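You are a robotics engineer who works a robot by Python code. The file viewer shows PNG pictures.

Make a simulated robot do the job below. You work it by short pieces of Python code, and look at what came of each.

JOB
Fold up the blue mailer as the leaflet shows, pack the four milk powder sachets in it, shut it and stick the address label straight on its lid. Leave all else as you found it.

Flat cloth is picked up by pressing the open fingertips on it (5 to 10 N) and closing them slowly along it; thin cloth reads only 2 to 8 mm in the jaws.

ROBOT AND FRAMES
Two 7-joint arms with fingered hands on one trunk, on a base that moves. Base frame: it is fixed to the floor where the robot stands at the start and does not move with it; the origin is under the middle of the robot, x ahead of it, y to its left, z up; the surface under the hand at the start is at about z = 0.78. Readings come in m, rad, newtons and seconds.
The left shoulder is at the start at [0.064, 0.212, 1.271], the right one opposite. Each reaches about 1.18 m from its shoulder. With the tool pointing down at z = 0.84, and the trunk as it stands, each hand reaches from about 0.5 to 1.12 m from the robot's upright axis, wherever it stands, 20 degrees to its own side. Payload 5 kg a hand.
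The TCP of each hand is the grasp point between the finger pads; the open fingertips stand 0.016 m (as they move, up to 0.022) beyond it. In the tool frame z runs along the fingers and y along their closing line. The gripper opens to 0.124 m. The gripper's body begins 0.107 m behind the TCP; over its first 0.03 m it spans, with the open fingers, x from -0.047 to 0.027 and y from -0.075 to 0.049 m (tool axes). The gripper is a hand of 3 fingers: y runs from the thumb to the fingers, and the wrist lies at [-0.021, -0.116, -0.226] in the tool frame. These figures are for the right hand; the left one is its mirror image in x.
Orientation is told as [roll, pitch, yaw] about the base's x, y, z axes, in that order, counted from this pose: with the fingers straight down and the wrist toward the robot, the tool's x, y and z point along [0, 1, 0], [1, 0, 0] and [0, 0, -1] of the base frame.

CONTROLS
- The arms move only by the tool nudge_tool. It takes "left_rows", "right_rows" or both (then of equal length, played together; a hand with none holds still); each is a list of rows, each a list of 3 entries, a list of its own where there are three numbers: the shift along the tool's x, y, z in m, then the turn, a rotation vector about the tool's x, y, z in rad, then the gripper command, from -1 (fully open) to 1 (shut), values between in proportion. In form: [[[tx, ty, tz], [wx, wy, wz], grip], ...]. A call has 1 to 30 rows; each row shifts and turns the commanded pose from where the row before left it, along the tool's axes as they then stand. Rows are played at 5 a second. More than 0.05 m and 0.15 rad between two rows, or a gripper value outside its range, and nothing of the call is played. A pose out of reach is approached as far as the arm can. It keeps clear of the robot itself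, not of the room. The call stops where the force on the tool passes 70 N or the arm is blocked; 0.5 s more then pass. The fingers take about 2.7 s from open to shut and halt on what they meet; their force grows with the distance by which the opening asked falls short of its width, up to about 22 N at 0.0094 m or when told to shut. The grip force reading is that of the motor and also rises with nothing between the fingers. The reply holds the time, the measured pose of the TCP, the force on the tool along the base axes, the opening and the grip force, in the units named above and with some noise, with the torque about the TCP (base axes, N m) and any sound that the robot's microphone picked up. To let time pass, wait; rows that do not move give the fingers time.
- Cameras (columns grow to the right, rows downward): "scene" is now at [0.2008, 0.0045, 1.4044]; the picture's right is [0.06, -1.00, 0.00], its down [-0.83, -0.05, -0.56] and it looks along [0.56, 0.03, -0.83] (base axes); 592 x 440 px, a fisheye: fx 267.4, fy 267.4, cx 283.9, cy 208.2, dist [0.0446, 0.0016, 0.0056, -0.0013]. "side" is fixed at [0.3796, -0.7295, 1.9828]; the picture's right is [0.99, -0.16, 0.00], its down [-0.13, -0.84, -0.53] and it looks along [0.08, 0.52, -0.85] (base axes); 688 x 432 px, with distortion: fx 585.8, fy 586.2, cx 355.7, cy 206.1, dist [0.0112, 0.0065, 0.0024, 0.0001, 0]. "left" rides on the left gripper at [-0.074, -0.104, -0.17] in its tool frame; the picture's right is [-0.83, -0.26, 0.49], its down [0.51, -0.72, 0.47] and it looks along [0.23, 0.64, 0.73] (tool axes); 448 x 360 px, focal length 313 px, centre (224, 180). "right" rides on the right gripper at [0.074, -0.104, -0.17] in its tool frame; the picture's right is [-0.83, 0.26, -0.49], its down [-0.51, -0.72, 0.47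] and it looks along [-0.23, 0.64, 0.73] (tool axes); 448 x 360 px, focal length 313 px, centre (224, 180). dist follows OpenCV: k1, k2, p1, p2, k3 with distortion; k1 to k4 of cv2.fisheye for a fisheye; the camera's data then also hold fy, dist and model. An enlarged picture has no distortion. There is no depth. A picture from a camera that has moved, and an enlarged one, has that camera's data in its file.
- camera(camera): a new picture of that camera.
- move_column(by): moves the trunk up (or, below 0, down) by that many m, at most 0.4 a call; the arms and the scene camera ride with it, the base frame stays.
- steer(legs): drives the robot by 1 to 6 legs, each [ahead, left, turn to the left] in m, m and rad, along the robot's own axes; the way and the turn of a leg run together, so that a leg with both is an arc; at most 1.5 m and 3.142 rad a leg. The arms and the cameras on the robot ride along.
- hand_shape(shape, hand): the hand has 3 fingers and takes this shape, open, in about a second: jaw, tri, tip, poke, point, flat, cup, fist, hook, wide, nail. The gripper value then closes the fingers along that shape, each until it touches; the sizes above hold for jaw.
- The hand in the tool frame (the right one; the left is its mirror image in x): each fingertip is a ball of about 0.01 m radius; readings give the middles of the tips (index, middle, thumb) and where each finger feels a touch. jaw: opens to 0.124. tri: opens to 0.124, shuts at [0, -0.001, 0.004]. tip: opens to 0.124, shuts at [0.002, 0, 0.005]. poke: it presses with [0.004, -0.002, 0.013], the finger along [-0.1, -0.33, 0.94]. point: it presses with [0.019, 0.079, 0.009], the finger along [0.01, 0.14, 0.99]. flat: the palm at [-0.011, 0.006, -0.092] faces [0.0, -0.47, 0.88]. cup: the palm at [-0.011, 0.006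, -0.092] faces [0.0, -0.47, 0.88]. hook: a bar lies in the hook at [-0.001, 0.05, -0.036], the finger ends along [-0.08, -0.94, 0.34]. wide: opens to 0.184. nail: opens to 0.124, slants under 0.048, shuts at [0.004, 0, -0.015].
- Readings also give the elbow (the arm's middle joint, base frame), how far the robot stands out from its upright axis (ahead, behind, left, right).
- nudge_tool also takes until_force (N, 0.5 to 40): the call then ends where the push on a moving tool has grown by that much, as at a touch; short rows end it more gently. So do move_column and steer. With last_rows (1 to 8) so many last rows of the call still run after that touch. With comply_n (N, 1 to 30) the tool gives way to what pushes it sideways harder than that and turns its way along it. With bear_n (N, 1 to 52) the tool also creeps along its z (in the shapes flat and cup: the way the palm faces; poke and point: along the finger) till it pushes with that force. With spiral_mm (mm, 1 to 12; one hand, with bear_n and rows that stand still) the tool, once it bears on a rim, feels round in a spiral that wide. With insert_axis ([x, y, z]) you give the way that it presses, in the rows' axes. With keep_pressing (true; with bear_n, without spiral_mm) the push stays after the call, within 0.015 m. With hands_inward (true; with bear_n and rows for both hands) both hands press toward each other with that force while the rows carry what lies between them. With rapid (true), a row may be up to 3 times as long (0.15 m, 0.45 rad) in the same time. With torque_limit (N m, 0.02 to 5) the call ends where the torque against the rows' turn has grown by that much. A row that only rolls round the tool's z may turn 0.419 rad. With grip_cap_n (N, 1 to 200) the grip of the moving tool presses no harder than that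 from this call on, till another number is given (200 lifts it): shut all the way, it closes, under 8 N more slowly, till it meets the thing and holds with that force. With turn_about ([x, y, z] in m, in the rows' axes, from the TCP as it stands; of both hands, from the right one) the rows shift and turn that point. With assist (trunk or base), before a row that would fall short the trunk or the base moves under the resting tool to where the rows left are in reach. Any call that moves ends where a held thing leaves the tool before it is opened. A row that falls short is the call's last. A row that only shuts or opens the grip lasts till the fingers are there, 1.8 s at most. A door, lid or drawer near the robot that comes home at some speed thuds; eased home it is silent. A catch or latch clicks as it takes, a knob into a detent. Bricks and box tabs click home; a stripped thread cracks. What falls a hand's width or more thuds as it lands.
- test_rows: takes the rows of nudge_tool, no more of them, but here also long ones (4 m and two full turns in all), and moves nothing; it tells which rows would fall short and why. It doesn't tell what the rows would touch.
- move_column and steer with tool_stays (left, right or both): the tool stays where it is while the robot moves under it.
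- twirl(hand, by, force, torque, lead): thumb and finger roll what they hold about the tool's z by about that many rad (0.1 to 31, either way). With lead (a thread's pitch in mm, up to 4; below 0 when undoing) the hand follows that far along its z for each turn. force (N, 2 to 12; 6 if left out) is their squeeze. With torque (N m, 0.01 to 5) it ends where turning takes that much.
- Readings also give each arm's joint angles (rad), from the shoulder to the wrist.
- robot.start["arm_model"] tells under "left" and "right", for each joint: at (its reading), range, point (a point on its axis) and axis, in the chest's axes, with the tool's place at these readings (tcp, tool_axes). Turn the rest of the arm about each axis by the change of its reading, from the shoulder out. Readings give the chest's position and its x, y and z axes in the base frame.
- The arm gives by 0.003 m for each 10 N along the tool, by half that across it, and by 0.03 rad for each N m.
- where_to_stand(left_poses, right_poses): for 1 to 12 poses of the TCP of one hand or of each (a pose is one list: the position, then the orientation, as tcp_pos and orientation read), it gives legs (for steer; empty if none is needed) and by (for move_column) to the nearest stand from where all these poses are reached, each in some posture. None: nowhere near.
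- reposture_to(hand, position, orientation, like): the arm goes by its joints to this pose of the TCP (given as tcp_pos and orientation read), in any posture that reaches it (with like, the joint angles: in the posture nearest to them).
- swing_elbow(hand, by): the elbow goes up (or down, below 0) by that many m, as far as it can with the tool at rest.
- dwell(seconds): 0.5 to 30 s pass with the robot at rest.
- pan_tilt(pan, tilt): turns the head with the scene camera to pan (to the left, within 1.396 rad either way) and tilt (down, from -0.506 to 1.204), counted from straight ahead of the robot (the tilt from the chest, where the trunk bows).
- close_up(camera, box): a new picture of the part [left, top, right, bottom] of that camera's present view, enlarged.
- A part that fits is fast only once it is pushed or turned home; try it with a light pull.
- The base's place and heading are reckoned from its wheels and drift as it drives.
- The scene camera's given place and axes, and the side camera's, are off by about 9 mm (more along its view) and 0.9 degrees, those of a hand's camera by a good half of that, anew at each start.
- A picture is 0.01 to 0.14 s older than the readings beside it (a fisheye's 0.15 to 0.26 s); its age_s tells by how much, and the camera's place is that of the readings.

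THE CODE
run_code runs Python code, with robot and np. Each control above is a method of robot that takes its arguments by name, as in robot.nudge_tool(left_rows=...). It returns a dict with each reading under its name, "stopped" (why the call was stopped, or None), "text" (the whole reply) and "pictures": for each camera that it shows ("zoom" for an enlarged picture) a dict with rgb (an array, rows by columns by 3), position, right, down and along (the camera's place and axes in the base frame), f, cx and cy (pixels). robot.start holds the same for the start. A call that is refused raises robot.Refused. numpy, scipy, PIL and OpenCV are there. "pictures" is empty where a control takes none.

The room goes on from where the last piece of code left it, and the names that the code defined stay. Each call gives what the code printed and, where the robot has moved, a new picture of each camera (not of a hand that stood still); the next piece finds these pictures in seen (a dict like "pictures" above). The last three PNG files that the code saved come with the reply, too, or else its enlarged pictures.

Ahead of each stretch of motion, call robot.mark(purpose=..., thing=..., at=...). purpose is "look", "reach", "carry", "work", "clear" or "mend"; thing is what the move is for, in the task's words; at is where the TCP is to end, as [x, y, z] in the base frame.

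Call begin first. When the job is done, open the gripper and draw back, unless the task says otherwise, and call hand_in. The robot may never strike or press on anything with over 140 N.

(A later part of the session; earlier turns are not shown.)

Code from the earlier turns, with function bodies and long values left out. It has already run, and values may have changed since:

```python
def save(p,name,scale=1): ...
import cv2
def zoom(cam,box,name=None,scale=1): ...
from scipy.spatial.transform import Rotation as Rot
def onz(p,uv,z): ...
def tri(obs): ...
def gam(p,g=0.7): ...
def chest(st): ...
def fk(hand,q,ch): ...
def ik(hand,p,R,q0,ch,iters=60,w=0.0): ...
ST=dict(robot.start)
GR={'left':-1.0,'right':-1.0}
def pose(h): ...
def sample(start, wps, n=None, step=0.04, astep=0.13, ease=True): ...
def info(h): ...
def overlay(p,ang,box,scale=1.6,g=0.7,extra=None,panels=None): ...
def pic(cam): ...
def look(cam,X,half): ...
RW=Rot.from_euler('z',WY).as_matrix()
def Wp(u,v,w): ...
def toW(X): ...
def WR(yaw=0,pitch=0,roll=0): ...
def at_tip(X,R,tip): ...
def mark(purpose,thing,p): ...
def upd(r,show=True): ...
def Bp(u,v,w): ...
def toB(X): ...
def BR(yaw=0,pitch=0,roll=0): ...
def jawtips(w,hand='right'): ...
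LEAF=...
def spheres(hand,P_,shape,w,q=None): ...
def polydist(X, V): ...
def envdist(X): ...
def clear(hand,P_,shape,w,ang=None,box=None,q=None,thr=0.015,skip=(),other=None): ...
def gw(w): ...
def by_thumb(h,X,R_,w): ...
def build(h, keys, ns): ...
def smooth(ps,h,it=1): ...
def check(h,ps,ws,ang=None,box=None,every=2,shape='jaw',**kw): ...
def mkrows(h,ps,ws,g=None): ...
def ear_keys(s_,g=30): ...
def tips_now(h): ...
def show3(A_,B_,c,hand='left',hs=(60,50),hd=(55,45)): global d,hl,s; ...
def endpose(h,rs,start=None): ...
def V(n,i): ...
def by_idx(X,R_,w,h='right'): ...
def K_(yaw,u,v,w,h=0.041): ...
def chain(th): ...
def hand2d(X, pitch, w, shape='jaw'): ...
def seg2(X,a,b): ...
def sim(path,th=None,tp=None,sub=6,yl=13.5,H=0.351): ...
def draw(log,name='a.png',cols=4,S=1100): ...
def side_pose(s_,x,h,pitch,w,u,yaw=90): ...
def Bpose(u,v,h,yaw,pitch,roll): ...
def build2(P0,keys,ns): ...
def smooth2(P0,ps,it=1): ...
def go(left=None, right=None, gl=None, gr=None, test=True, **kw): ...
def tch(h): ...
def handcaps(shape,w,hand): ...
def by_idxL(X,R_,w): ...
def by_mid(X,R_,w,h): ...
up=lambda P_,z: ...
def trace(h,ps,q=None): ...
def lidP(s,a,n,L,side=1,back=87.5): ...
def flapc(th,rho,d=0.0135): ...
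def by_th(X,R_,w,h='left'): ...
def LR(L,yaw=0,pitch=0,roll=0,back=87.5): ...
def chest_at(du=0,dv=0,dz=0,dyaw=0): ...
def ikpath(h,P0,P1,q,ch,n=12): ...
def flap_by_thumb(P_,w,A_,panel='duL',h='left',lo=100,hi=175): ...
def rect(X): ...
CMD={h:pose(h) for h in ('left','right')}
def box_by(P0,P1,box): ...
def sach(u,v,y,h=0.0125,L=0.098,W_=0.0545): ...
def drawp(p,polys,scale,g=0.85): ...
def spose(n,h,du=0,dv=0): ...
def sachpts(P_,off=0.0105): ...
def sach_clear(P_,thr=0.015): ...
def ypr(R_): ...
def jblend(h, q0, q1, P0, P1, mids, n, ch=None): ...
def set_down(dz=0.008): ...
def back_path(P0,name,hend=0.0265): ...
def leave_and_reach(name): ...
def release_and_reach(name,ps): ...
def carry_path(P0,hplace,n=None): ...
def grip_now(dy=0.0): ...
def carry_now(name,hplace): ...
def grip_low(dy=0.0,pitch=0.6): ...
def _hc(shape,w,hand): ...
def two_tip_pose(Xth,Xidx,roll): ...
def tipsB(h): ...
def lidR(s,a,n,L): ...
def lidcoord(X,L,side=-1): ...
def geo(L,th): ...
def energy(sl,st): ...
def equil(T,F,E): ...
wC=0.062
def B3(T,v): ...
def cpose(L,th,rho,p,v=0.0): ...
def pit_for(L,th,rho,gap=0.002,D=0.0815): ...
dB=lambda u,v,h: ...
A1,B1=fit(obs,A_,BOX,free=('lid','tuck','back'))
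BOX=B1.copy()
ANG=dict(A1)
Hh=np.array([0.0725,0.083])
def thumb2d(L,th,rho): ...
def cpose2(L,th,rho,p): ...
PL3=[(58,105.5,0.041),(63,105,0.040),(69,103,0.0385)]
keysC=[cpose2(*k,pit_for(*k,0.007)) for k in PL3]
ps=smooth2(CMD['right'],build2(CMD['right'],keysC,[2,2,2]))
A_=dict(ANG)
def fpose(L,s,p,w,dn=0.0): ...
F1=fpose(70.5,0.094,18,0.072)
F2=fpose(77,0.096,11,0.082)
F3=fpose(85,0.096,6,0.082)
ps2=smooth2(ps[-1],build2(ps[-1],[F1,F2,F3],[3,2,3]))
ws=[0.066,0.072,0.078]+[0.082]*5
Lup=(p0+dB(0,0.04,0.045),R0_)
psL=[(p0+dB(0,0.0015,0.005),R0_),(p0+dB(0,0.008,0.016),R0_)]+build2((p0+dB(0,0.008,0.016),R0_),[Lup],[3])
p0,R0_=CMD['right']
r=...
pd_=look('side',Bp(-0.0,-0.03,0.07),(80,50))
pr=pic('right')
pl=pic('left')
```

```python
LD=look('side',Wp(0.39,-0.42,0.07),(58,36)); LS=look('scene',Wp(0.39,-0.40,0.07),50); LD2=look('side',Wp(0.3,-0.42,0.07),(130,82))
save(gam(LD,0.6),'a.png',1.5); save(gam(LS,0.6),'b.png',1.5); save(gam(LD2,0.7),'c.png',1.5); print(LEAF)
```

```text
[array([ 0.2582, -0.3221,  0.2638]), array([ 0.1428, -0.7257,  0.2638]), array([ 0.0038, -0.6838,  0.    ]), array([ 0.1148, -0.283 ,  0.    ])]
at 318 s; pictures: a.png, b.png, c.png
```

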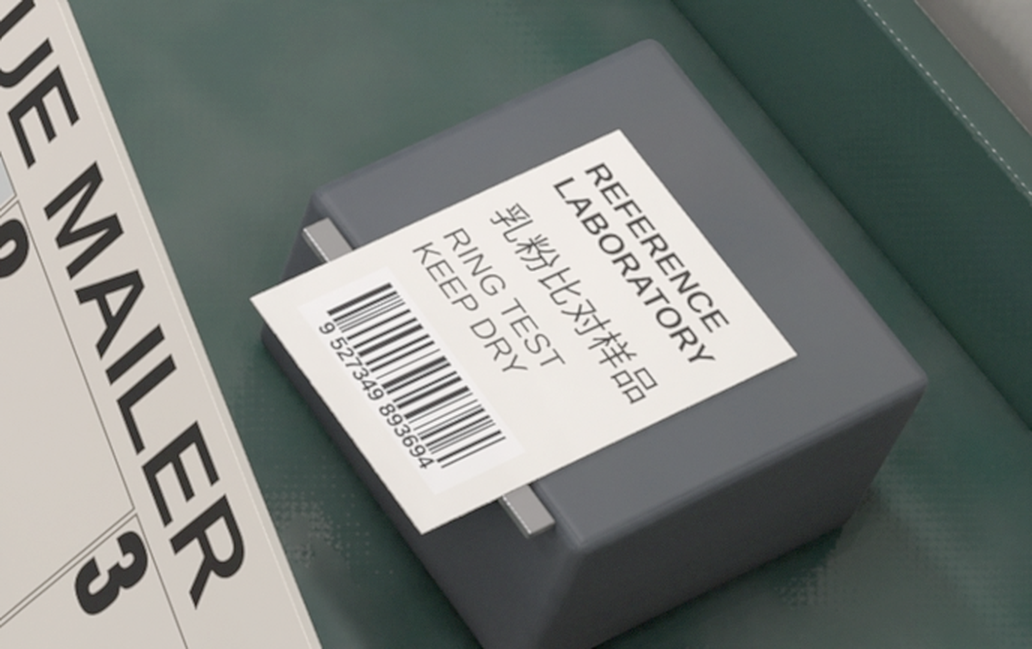

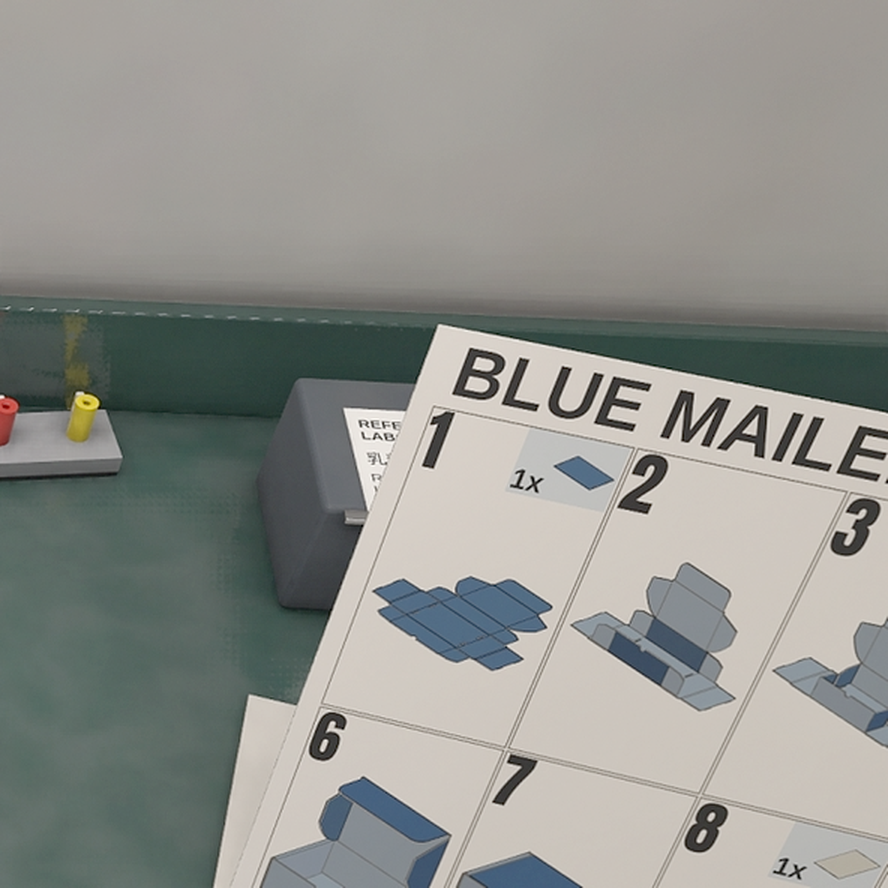

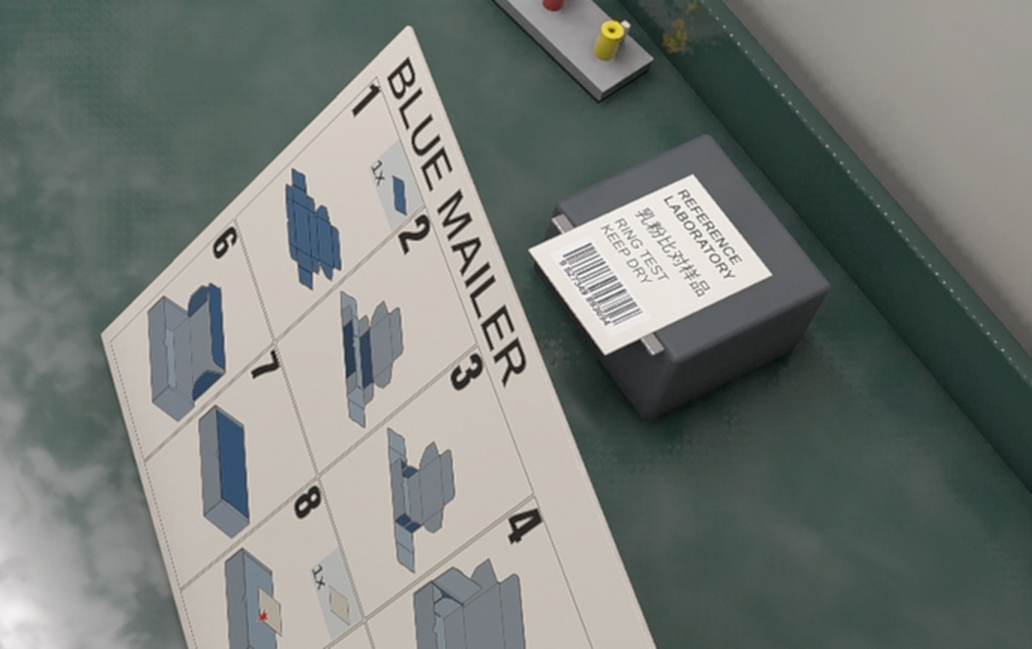

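```python
for n,a,b in [('label BL',(619,130),(344,408)),('top BL',(655,40),(298,380)),('top FL',(313,197),(326,512)),('bot FL',(262,342),(280,606)),('bar L',(315,226),(346,515))]:
    X,e=tri([(LD,np.array(a)/1.5),(LS,np.array(b)/1.5)]); print(n,toW(X).round(4),np.round(e,4))
X,e=tri([(LD2,np.array((409,27))/1.5),(LS,np.array((440,324))/1.5)]); print('leaf TL',toW(X).round(4),e)
print('foot',toW(onz(LS,np.array((248,695))/1.5,0.782)).round(3),toW(onz(LS,np.array((215,885))/1.5,0.782)).round(3))
for z in (0.851,0.855,0.859):
    U=toW(np.array([onz(LD,np.array(p_)/1.5,z) for p_ in [(250,299),(619,130),(797,354),(422,532)]])); print(z,U[:,:2].round(4).tolist(),[round(float(np.linalg.norm(U[i]-U[(i+1)%4])),4) for i in range(4)],np.degrees(np.arctan2(*(U[1]-U[0])[1::-1])).round(1),np.degrees(np.arctan2(*(U[2]-U[3])[1::-1])).round(1))
print([toW(onz(LD,np.array(p_)/1.5,0.854)).round(3) for p_ in [(655,40),(928,380),(580,548),(313,197),(304,232),(327,219),(530,537),(553,525)]],toW(onz(LD,np.array((843,527))/1.5,0.78)).round(3))
pl=look('left',Wp(0.33,-0.35,0.08),(45,60)); save(gam(pl,0.6),'a.png',2)
LF=look('side',Wp(0.1,-0.65,0.07),(130,82)); save(gam(LF,0.7),'b.png',1.5)
```

```text
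label BL [ 0.4493 -0.3835  0.0734] [0.0022 0.0022]
top BL [ 0.477 -0.364  0.07 ] [0.002 0.002]
top FL [ 0.3692 -0.3609  0.069 ] [0.0018 0.0018]
bot FL [ 0.3706 -0.3609 -0.0026] [0.0031 0.0031]
bar L [ 0.3632 -0.3694  0.0721] [0.0022 0.0022]
leaf TL [ 0.2596 -0.3204  0.2626] [0.0020866712313065117, 0.0020866712313062346]
foot [ 0.301 -0.33   0.001] [ 0.17  -0.294  0.001]
0.851 [[0.3346, -0.3801], [0.4491, -0.3836], [0.4471, -0.4596], [0.3327, -0.4559]] [0.1146, 0.076, 0.1144, 0.0759] -1.8 -1.8
0.855 [[0.3325, -0.3817], [0.4466, -0.3852], [0.4446, -0.4609], [0.3306, -0.4573]] [0.1142, 0.0757, 0.114, 0.0756] -1.8 -1.8
0.859 [[0.3304, -0.3834], [0.4441, -0.3869], [0.4421, -0.4623], [0.3286, -0.4587]] [0.1138, 0.0755, 0.1136, 0.0753] -1.8 -1.8
[array([ 0.473, -0.367,  0.073]), array([ 0.469, -0.482,  0.073]), array([ 0.363, -0.479,  0.073]), array([ 0.365, -0.364,  0.073]), array([ 0.357, -0.371,  0.073]), array([ 0.364, -0.371,  0.073]), array([ 0.354, -0.471,  0.073]), array([ 0.361, -0.471,  0.073])] [ 0.468 -0.483 -0.001]
at 318 s; pictures: a.png, b.png
```

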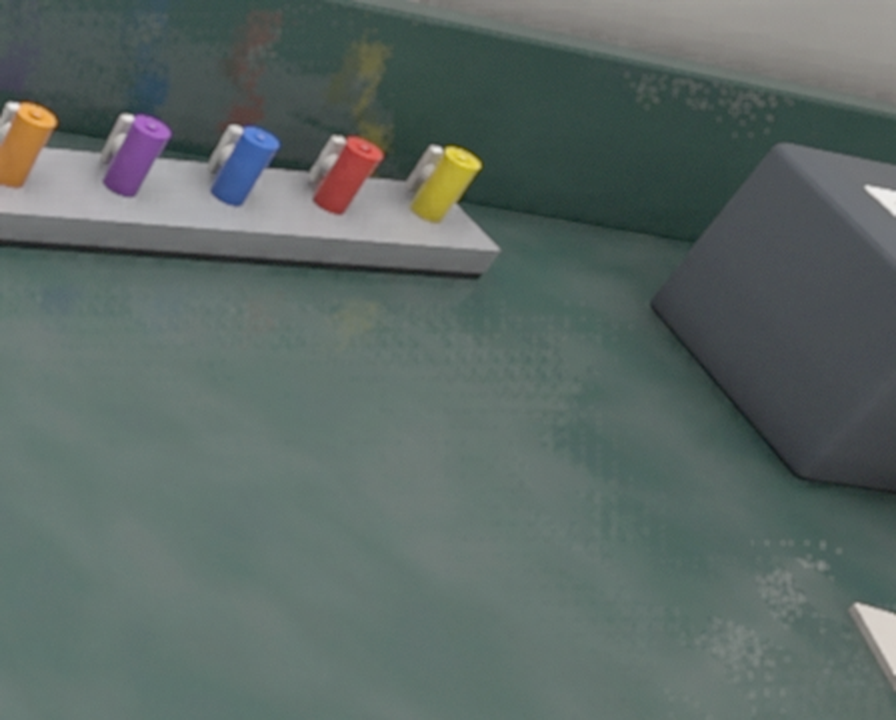

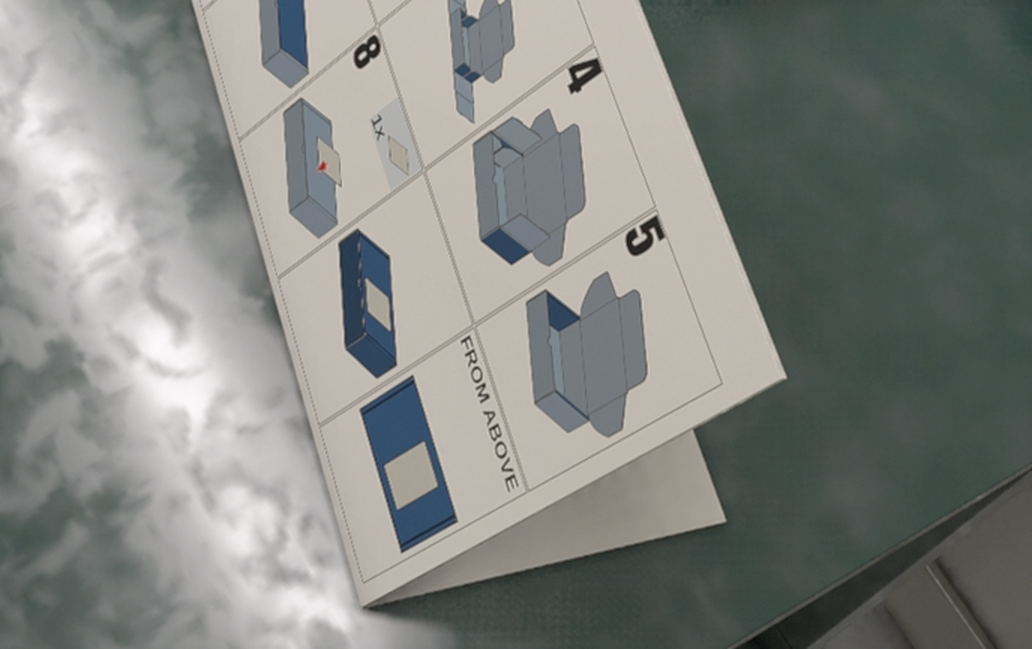

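```python
_envdist0=envdist
def boxdist(U,lo,hi): return np.linalg.norm(np.maximum(np.maximum(np.array(lo)-U,U-np.array(hi)),0),axis=1)
def envdist(X):
    D_=_envdist0(X); U=toW(X); D_['disp']=boxdist(U,[0.364,-0.482,0],[0.477,-0.362,0.0725])
    D_['wedge']=np.minimum(polydist(U,np.array([[0.125,-0.31,0],[0.255,-0.345,0.25],[0.295,-0.355,0]])),polydist(U,np.array([[0.255,-0.345,0.25],[0.295,-0.355,0],[0.19,-0.72,0],[0.15,-0.71,0.25]])))
    return D_
ANG.update(lid=87,tuck=90,back=93.5)
def LGrot(head,phi): return WR(head+180,-(90-phi),0)
RL=LGrot(-80,5); print((RW.T@RL).round(2))
PG=(Wp(0.343,-0.397,0.0735)-RL@[0,0,0.005],RL)
RP=LGrot(-80+4.5,5); ax=Bp(1,0,0)-Bp(0,0,0); RP=Rot.from_rotvec(ax*np.radians(25)).as_matrix()@RP; print((RW.T@RP).round(2))
PP=(Bp(-0.048,0.015,0.112),RP)
Pn=pose('left')
for du,dv,dz,dy in ((0.05,-0.2,0,0),(0.09,-0.11,0,0),(0.08,-0.2,0,0),(0.05,-0.1,0,-0.25),(0.1,-0.2,0.0,-0.2),(0.05,-0.15,-0.08,0)):
    ch=chest_at(du,dv,dz,dy); b=np.r_[ST['robot x, y, heading'][:2],0]; Rz=Rot.from_euler('z',dy).as_matrix(); P0=(b+Rz@(Pn[0]-b)+RW@np.array([du,dv,dz]),Rz@Pn[1])
    q1,e1,em1=ikpath('left',P0,PG,ST['left_joint angles'],ch,30); q2,e2,em2=ikpath('left',PG,PP,q1,ch,30)
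    print((du,dv,dz,dy),'%.3f'%em1,q1.round(2),toW(fk('left',q1,ch)[2][3]).round(2),'| %.3f'%em2,q2.round(2),toW(fk('left',q2,ch)[2][3]).round(2))
```

```text
[[-0.98 -0.02  0.17]
 [-0.17  0.09 -0.98]
 [ 0.   -1.   -0.09]]
[[-0.97 -0.04  0.24]
 [-0.23  0.5  -0.84]
 [-0.09 -0.87 -0.49]]
(0.05, -0.2, 0, 0) 0.000 [ 0.96  0.09 -0.77  0.95  1.28 -1.03  2.06] [-0.1   0.02  0.26] | 0.000 [ 0.28  1.27 -0.58  2.17  1.23 -0.99  2.47] [-0.41  0.46  0.43]
(0.09, -0.11, 0, 0) 0.000 [ 0.9  -0.01 -0.76  1.    1.12 -1.01  2.18] [-0.08  0.06  0.24] | 0.000 [ 0.22  1.09 -0.55  2.31  0.99 -1.16  2.66] [-0.38  0.51  0.35]
(0.08, -0.2, 0, 0) 0.000 [ 0.9   0.14 -0.78  1.09  1.24 -1.03  2.14] [-0.09  0.04  0.24] | 0.000 [ 0.19  1.33 -0.55  2.23  1.2  -0.93  2.51] [-0.4   0.46  0.45]
(0.05, -0.1, 0, -0.25) 0.000 [ 0.91  0.22 -0.71  1.06  1.21 -0.94  2.25] [-0.06  0.09  0.25] | 0.000 [ 0.    1.41 -0.48  2.34  0.96 -0.81  2.94] [-0.27  0.54  0.49]
(0.1, -0.2, 0.0, -0.2) 0.000 [ 0.79  0.39 -0.73  1.32  1.25 -0.96  2.3 ] [-0.06  0.1   0.23] | 0.000 [-0.07  1.76 -0.66  2.33  0.94 -0.39  2.97] [-0.23  0.45  0.64]
(0.05, -0.15, -0.08, 0) 0.000 [ 1.    0.05 -0.76  1.05  1.19 -1.1   2.23] [-0.09  0.05  0.19] | 0.000 [ 0.35  1.2  -0.48  2.31  1.23 -1.2   2.62] [-0.39  0.49  0.32]
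at 318 s; pictures: none, as the robot has not moved
```

```python
STEP=np.array([0.08,-0.2,0]); chN=chest_at(*STEP)
RWp=(Wp(-0.135,-0.10,0.105),WR(5,35,0)); p0,R0_=CMD['right']
psR=smooth2(CMD['right'],sample(CMD['right'],[(p0+[0,0,0.03],R0_),(Wp(-0.085,-0.03,0.135),WR(4,22,0)),RWp],n=15))
LI=(Wp(0.13,0.10,0.185),LGrot(-72,18))
psL=smooth2(CMD['left'],sample(CMD['left'],[(Wp(0.08,0.21,0.17),Rot.from_matrix([CMD['left'][1],LI[1]]).mean().as_matrix()),LI],n=15)); N=max(len(psL),len(psR)); print(len(psL),len(psR))
ql=ST['left_joint angles']; qr=ST['right_joint angles']
for i,(Pl,Pr) in enumerate(zip(psL,psR)):
    ql,e=ik('left',*Pl,ql,chest(ST)); qr,e2=ik('right',*Pr,qr,chest(ST)); o=spheres('left',Pl,'jaw',0.09,ql)
    print(i,'%.3f %.3f'%(e,e2),clear('left',Pl,'jaw',0.09,ANG,BOX,ql,thr=0.03),clear('right',Pr,'jaw',0.08,ANG,BOX,qr,other=o,thr=0.02))
print(ql.round(2),qr.round(2),clear('left',LI,'jaw',0.124,ANG,BOX,ql,thr=0.04))
_ch=dict(p=ST['chest position'],a=ST['chest axes'])
for f in (0.25,0.5,0.75,1):
    ST['chest position']=list(np.array(_ch['p'])+RW@STEP*f)
    print(f,clear('left',(LI[0]+RW@STEP*f,LI[1]),'jaw',0.124,ANG,BOX,ql,thr=0.04),clear('right',(RWp[0]+RW@STEP*f,RWp[1]),'jaw',0.08,ANG,BOX,qr,thr=0.04))
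oR=spheres('right',(RWp[0]+RW@STEP,RWp[1]),'jaw',0.08,qr)
PGp=(PG[0]-RL[:,2]*0.06,RL); LI2=(LI[0]+RW@STEP,LI[1]); ps=smooth2(LI2,sample(LI2,[(Wp(0.3,-0.25,0.11),LGrot(-78,9)),PGp,PG])); q=ql
for P_ in ps:
    q,e=ik('left',*P_,q,chest(ST)); print(toW(P_[0]).round(3),'%.3f'%e,clear('left',P_,'jaw',0.03,ANG,BOX,q,thr=0.03,other=oR))
print(q.round(2)); ST['chest position']=_ch['p']
```

```text
15 15
0 0.000 0.000 [] ['lid/mid0 6']
1 0.000 0.000 [] ['lid/mid0 18']
2 0.000 0.000 [] []
3 0.000 0.000 [] []
4 0.000 0.000 [] []
5 0.000 0.000 [] []
6 0.000 0.000 [] []
7 0.000 0.000 [] []
8 0.000 0.000 [] []
9 0.000 0.000 [] []
10 0.000 0.000 ['back/mid0 28', 'lid/mid0 29', 'outL/mid0 26', 'spL/mid0 25', 'inL/mid0 29'] []
11 0.000 0.000 ['back/mid1 21', 'lid/mid1 23', 'ebL/mid1 25', 'outL/mid1 20', 'spL/mid1 19', 'inL/mid1 23', 'duL/mid1 24'] []
12 0.000 0.000 ['back/mid1 22', 'lid/mid1 20', 'ebL/mid1 27', 'outL/mid1 22', 'spL/mid1 20', 'inL/mid1 22', 'duL/mid1 22'] []
13 0.000 0.000 ['back/mid1 24', 'lid/mid1 22', 'outL/mid2 25', 'spL/mid1 23', 'inL/mid1 25', 'duL/mid1 26'] []
14 0.000 0.000 ['back/mid1 26', 'lid/mid1 24', 'outL/mid2 27', 'spL/mid2 25', 'inL/mid2 26', 'duL/mid2 27'] []
[ 0.77  0.8  -0.73  1.87  1.29 -1.22  2.58] [ 0.67  0.92 -1.67  2.41 -0.85 -1.48  1.64] ['back/mid1 11', 'lid/mid1 9', 'ebL/mid1 24', 'outL/mid2 17', 'spL/mid1 15', 'inL/mid1 16', 'duL/mid1 16']
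0.25 ['back/mid1 12', 'lid/mid1 11', 'spL/mid2 40', 'inL/mid2 39', 'duL/mid2 39'] []
0.5 ['back/mid2 21', 'lid/mid2 20'] []
0.75 ['back/mid2 31', 'lid/mid2 31'] []
1 [] []
[ 0.221 -0.119  0.176] 0.000 []
[ 0.237 -0.145  0.162] 0.000 []
[ 0.255 -0.175  0.147] 0.000 []
[ 0.273 -0.206  0.132] 0.000 []
[ 0.291 -0.236  0.117] 0.000 []
[ 0.306 -0.268  0.104] 0.000 []
[ 0.32  -0.302  0.091] 0.000 ['table/mid2 23']
[ 0.331 -0.337  0.081] 0.000 ['table/mid2 12', 'disp/idx0 24', 'wedge/mid0 21']
[ 0.338 -0.369  0.076] 0.000 ['table/mid2 7', 'disp/idx0 7', 'wedge/mid1 16']
[ 0.342 -0.392  0.074] 0.000 ['table/mid2 5', 'disp/idx0 3', 'wedge/mid2 12']
[ 0.93  0.16 -0.86  1.09  1.3  -0.99  2.15]
at 318 s; pictures: none, as the robot has not moved
```

```python
LI=(Wp(0.13,0.10,0.195),LGrot(-72,18))
psL=smooth2(CMD['left'],sample(CMD['left'],[(Wp(0.08,0.21,0.178),Rot.from_matrix([CMD['left'][1],LI[1]]).mean().as_matrix()),LI],n=15))
mark('clear','lid of the mailer',RWp[0]); r=go(left=psL,right=psR,gl=gw(0.09),gr=gw(0.08))
pd_=look('side',Bp(0.0,-0.0,0.07),(80,50)); ps_=look('scene',Bp(0.0,0,0.08),60); pr=pic('right')
save(overlay(pd_,ANG,BOX,1.5,g=0.5,panels=['lid']),'a.png'); save(gam(ps_,0.55),'b.png',1.5); save(gam(pr,0.5),'c.png',1.8)
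```

```text
t=321.3 stopped: None []
  left p [0.425  0.2897 0.9748] o [  0.3  72.  128.4] F [0.6, -0.4, 0.5] T [0.03, -0.04, 0.03] w 0.0893 gf 0.0 elb [-0.1208, 0.5491, 1.0893] q [0.773, 0.806, -0.721, 1.881, 1.293, -1.237, 2.595]
  right p [0.2445 0.0108 0.887 ] o [  0.1 -33.9  24.6] F [0.0, 0.3, -0.3] T [0.01, -0.02, 0.03] w 0.0792 gf 0.0 elb [0.1964, -0.5142, 1.0782] q [0.663, 0.913, -1.653, 2.419, -0.831, -1.485, 1.627]
at 321 s; pictures: scene, right, left, side, a.png, b.png, c.png
```

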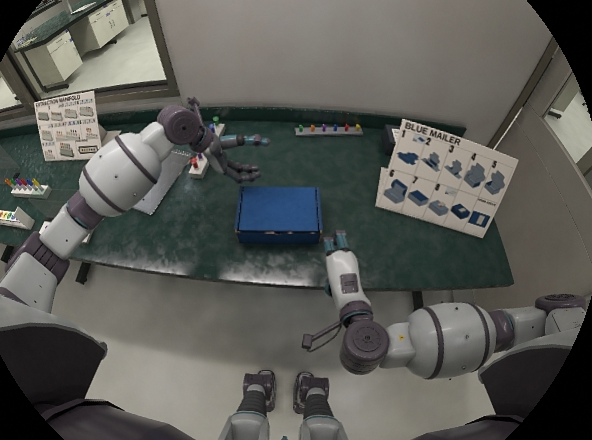

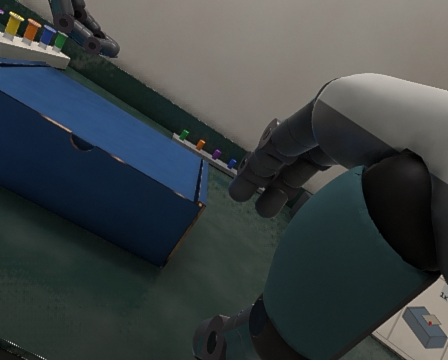

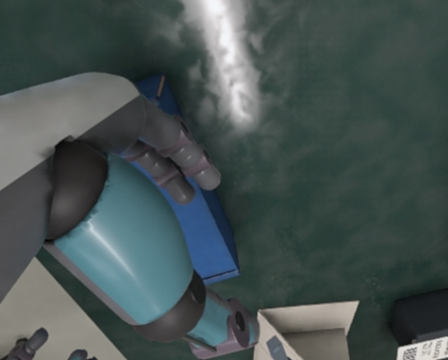

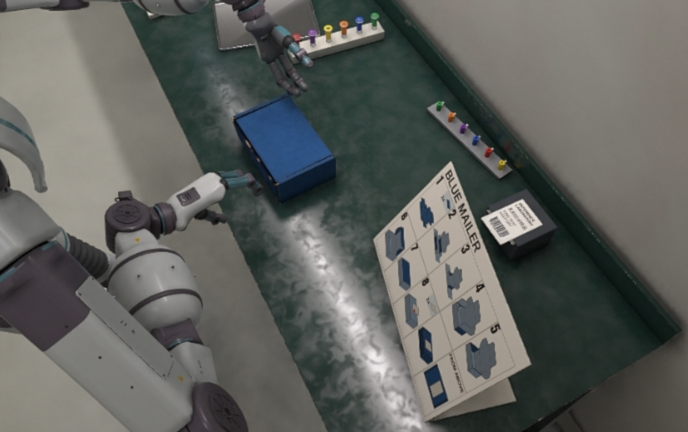

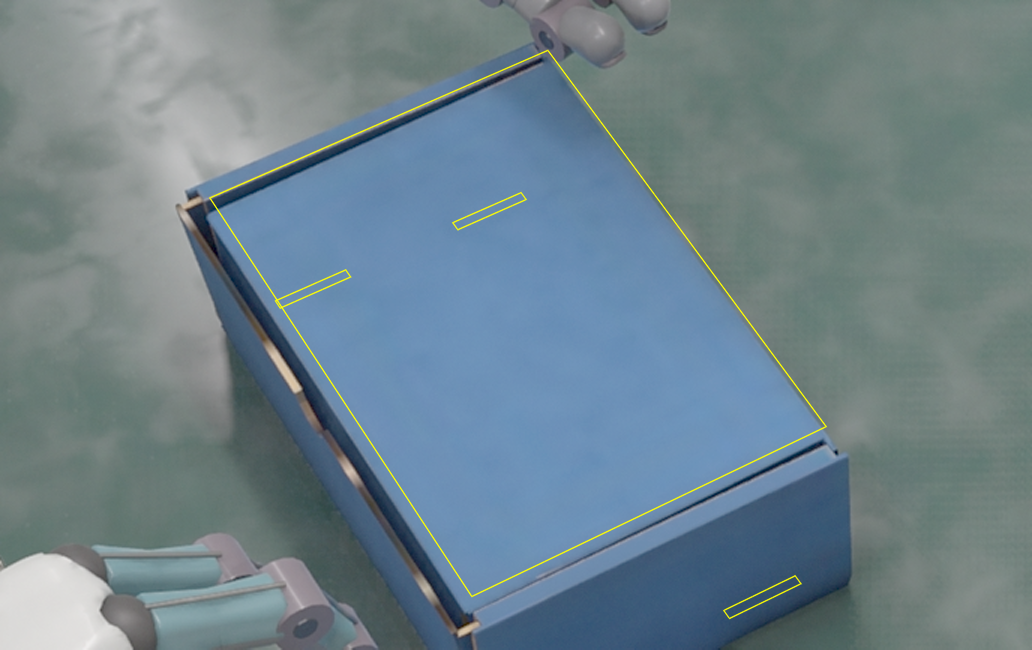

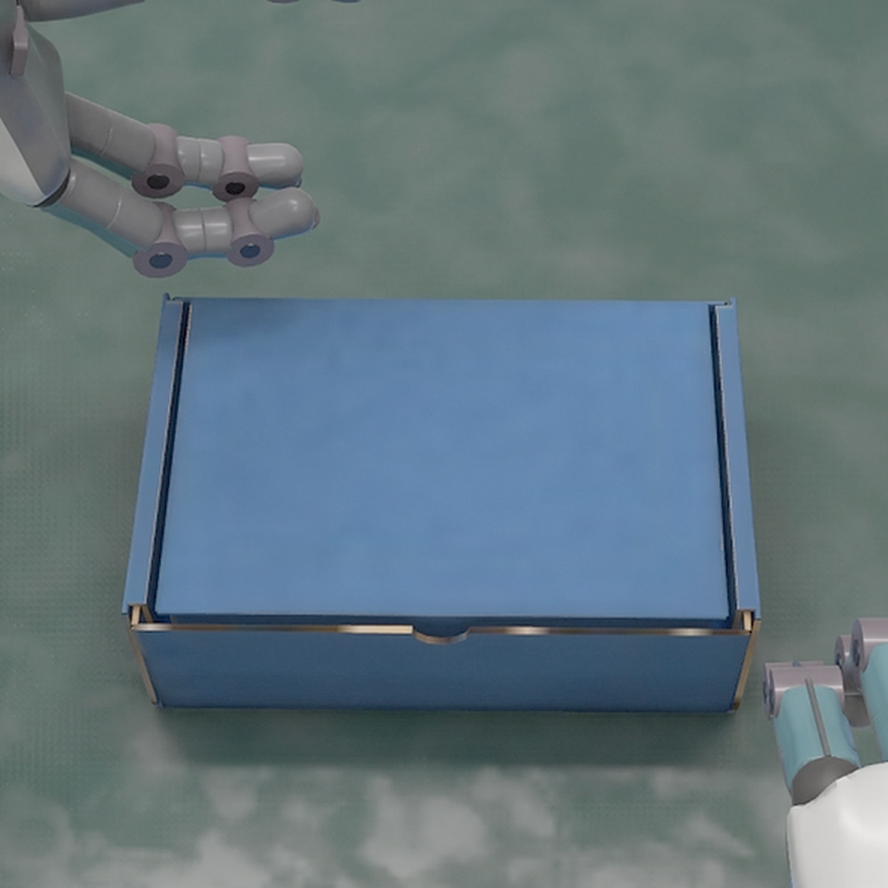

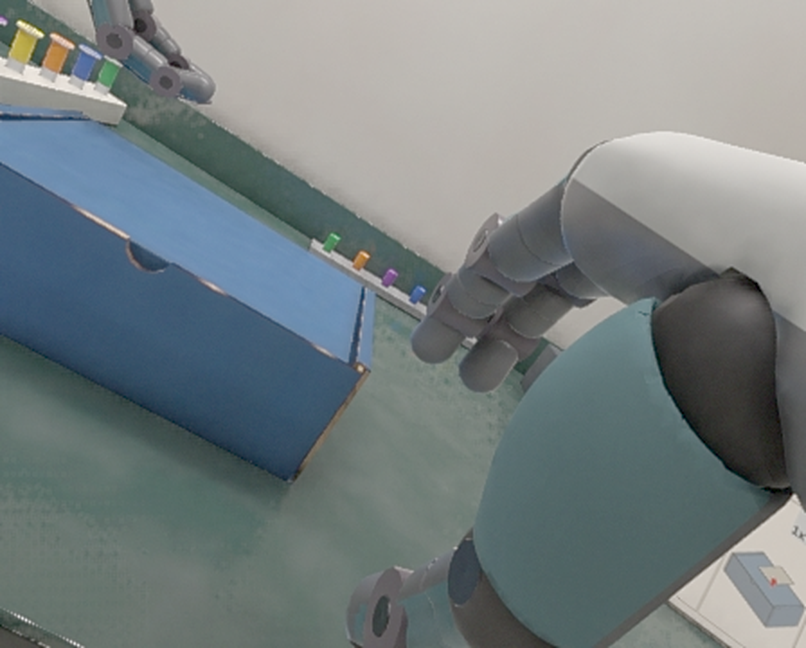

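```python
S_before=dict(scene=ps_,side=pd_)
mark('reach','address label',pose('left')[0]+RW@STEP)
r=upd(robot.steer(legs=[[0.08,-0.2,0]])); print(ST['robot x, y, heading'])
r=upd(robot.hand_shape(shape='tip',hand='left')); GR['left']=-1.0
CMD={h:pose(h) for h in ('left','right')}; info('left'); info('right'); print(ST['left_fingertips'],toW(pose('left')[0]))
pl=pic('left'); LS2=look('scene',Wp(0.33,-0.3,0.08),70); LD3=look('side',Wp(0.28,-0.22,0.1),(130,82))
LAB=np.array([Wp(0.333,-0.3815,0.0735),Wp(0.447,-0.385,0.0735),Wp(0.445,-0.461,0.0735),Wp(0.331,-0.4573,0.0735)])
save(drawp(pl,[LAB],1.8,0.6),'a.png'); save(drawp(LS2,[LAB],1.5,0.6),'b.png'); save(drawp(LD3,[LAB],1.5,0.6),'c.png')
```

```text
t=323.5 stopped: None []
[-0.0049, -0.1941, 0.357]
t=324.4 stopped: None []
  left p [0.5687 0.1358 0.9752] o [  0.   72.  128.4] F [-0.1, 0.8, 0.7] T [0.0, 0.01, -0.04] w 0.111 gf 0.0 elb [0.0214, 0.3943, 1.0872] q [0.773, 0.806, -0.721, 1.881, 1.293, -1.237, 2.594]
  right p [ 0.3888 -0.1439  0.8864] o [  0.1 -33.9  25.1] F [-0.8, -0.3, 0.0] T [-0.02, 0.01, -0.03] w 0.0792 gf 0.1 elb [0.3432, -0.67, 1.0764] q [0.661, 0.913, -1.651, 2.419, -0.831, -1.485, 1.628]
[[0.0001, 0.0701, 0.0029], [0.013, -0.0051, -0.0507], [0.0007, -0.0717, 0.0023]] [ 0.2102 -0.0946  0.1942]
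at 325 s; pictures: scene, right, left, side, a.png, b.png, c.png
```

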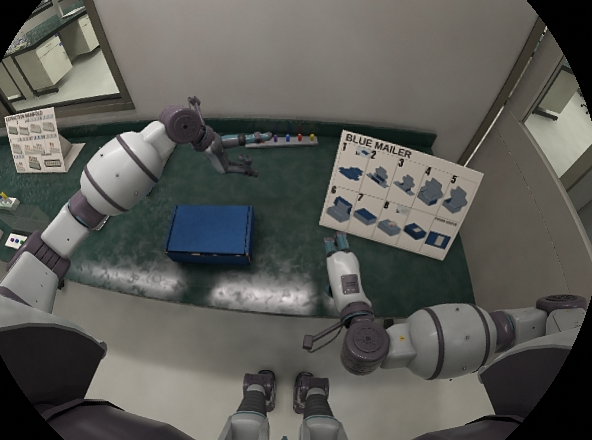

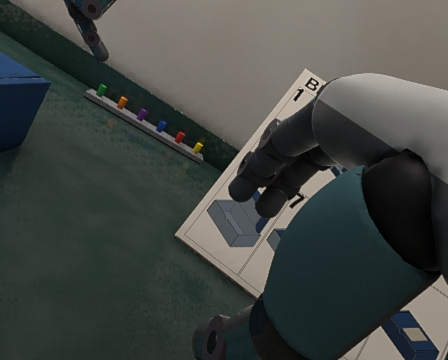

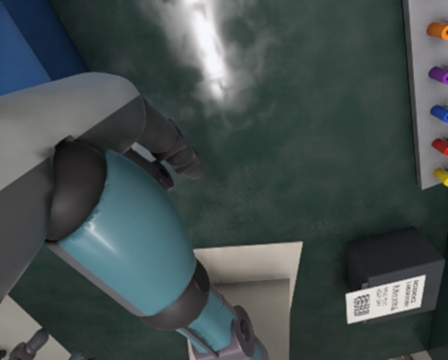

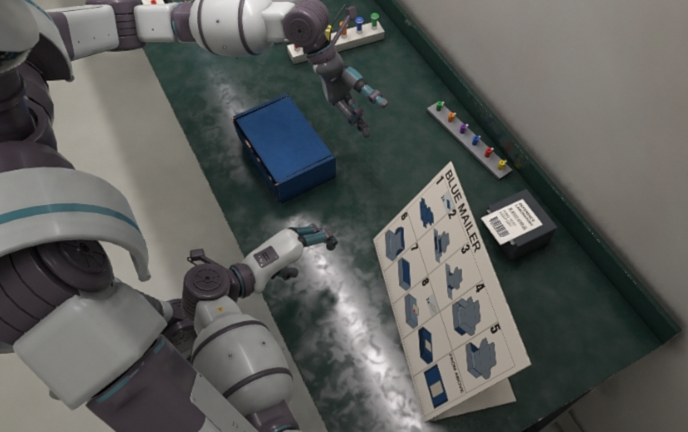

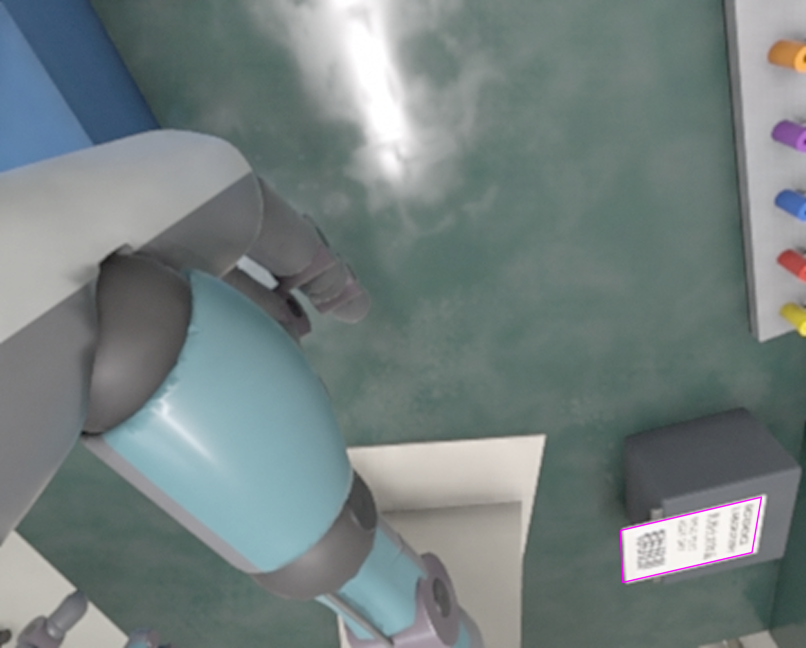

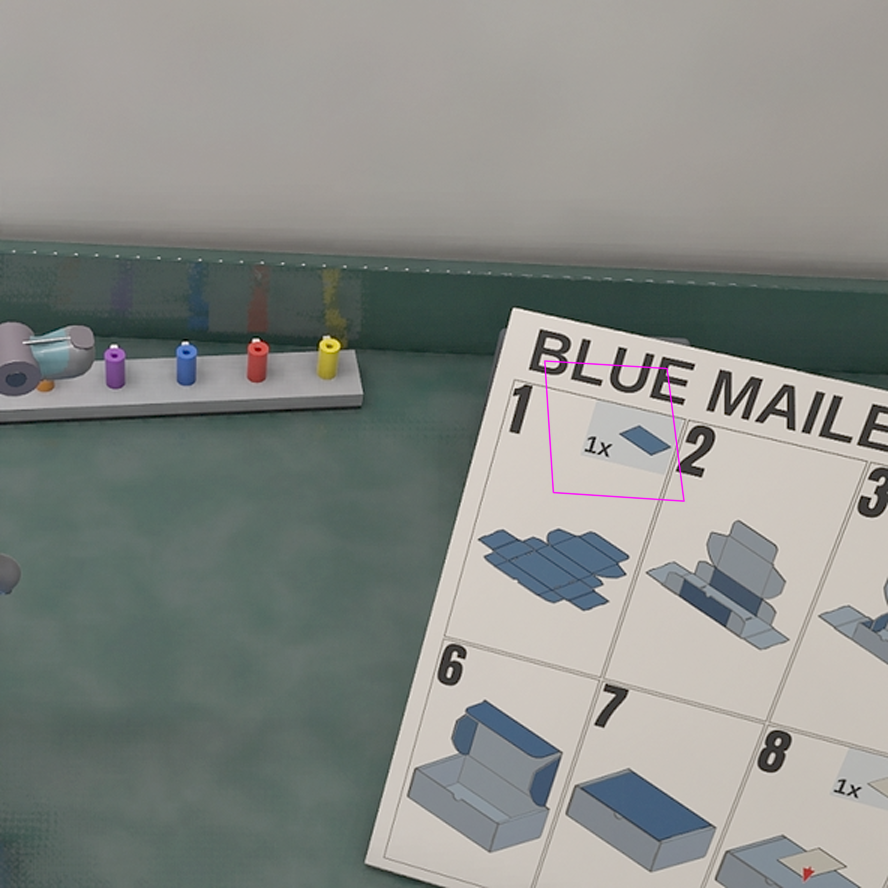

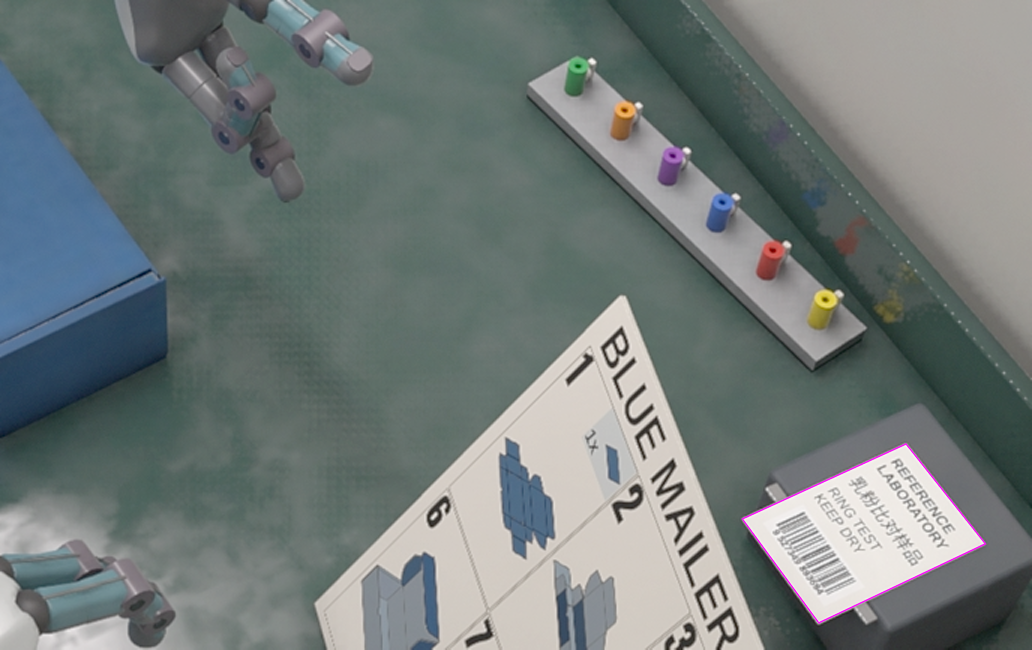

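```python
import inspect
ps_={c:pic(c) for c in ['scene','side','left','right']}
print(LAB, toW(np.array(LAB)))
a=overlay(ps_['scene'],ANG,BOX,1.8,0.8,panels=['lid'])
b=drawp(ps_['left'],[np.array(LAB)],2.2)
c=gam(ps_['side'],0.85)
from PIL import Image
Image.fromarray(a).save('a.png'); Image.fromarray(b).save('b.png'); Image.fromarray(cv2.resize(c,None,fx=1.6,fy=1.6,interpolation=cv2.INTER_CUBIC)).save('c.png')
```

```text
[[ 0.7827 -0.0913  0.8545]
 [ 0.891  -0.0553  0.8545]
 [ 0.9152 -0.1274  0.8545]
 [ 0.8069 -0.1631  0.8545]] [[ 0.333  -0.3815  0.0735]
 [ 0.447  -0.385   0.0735]
 [ 0.445  -0.461   0.0735]
 [ 0.331  -0.4573  0.0735]]
at 328 s; pictures: a.png, b.png, c.png
```

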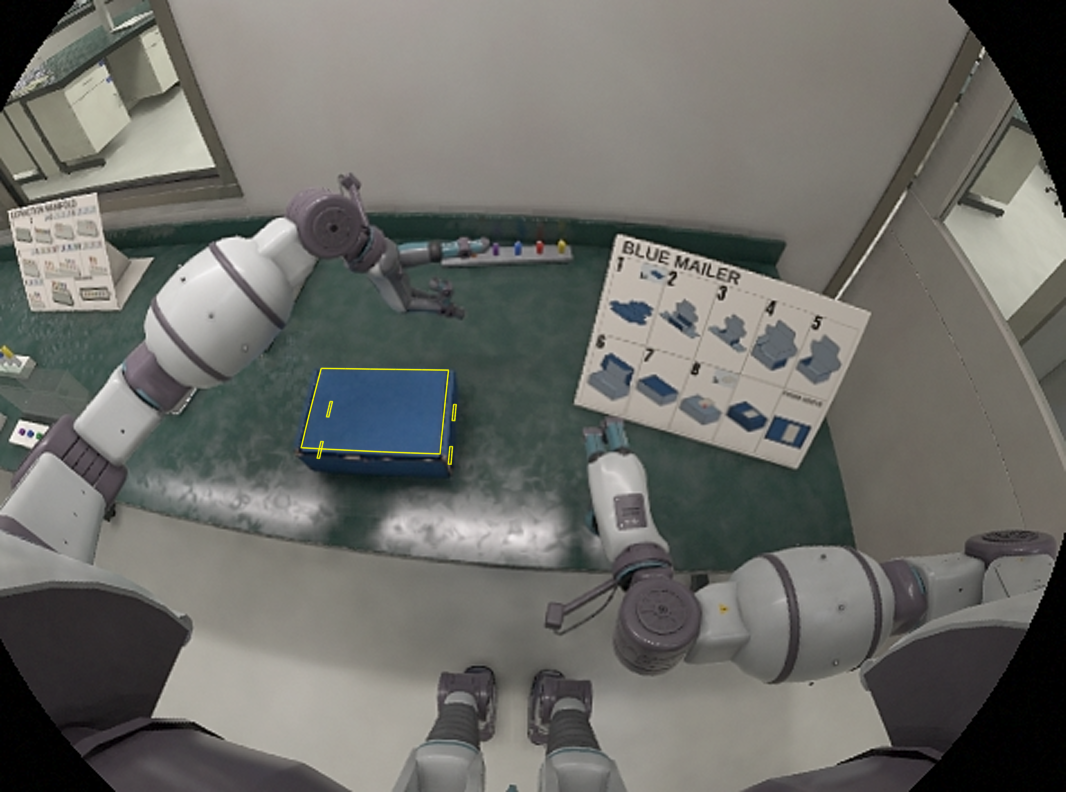

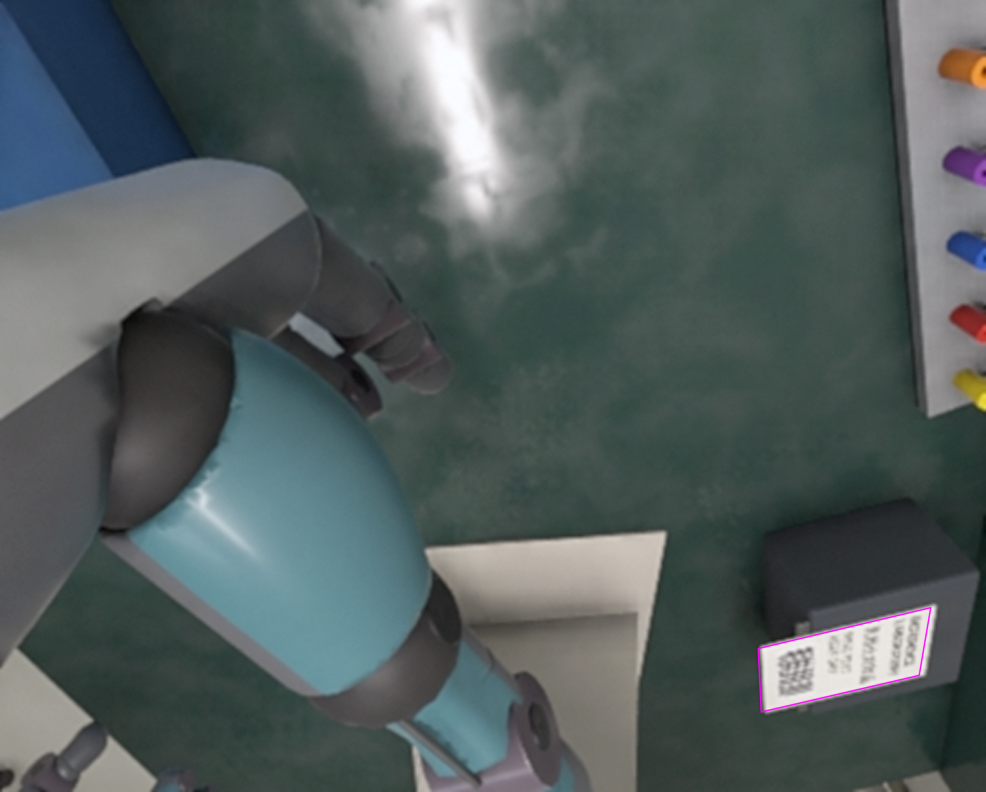

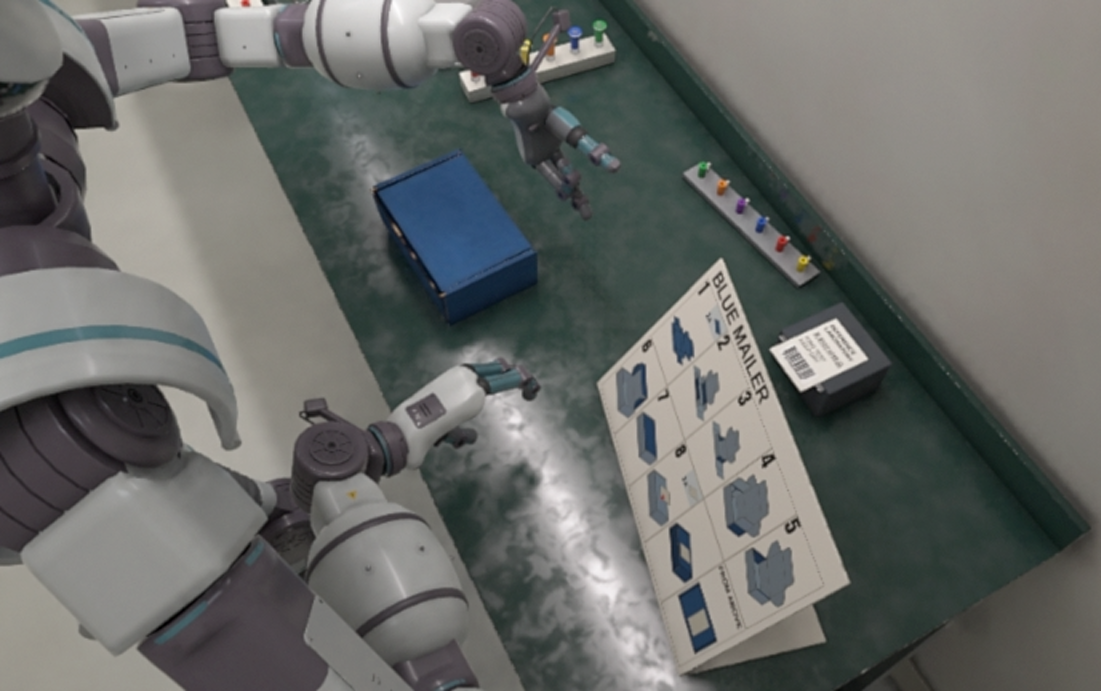

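```python
z1=zoom('scene',[370,195,470,265]); z2=look('left',np.array(LAB).mean(0),(60,55)); z3=look('side',np.array(LAB).mean(0),(55,45))
Image.fromarray(cv2.resize(gam(z1,0.9),None,fx=1.6,fy=1.6,interpolation=cv2.INTER_CUBIC)).save('a.png')
Image.fromarray(drawp(z2,[],2.0)).save('b.png'); Image.fromarray(drawp(z3,[],1.6)).save('c.png')
```

```text
at 330 s; pictures: a.png, b.png, c.png
```

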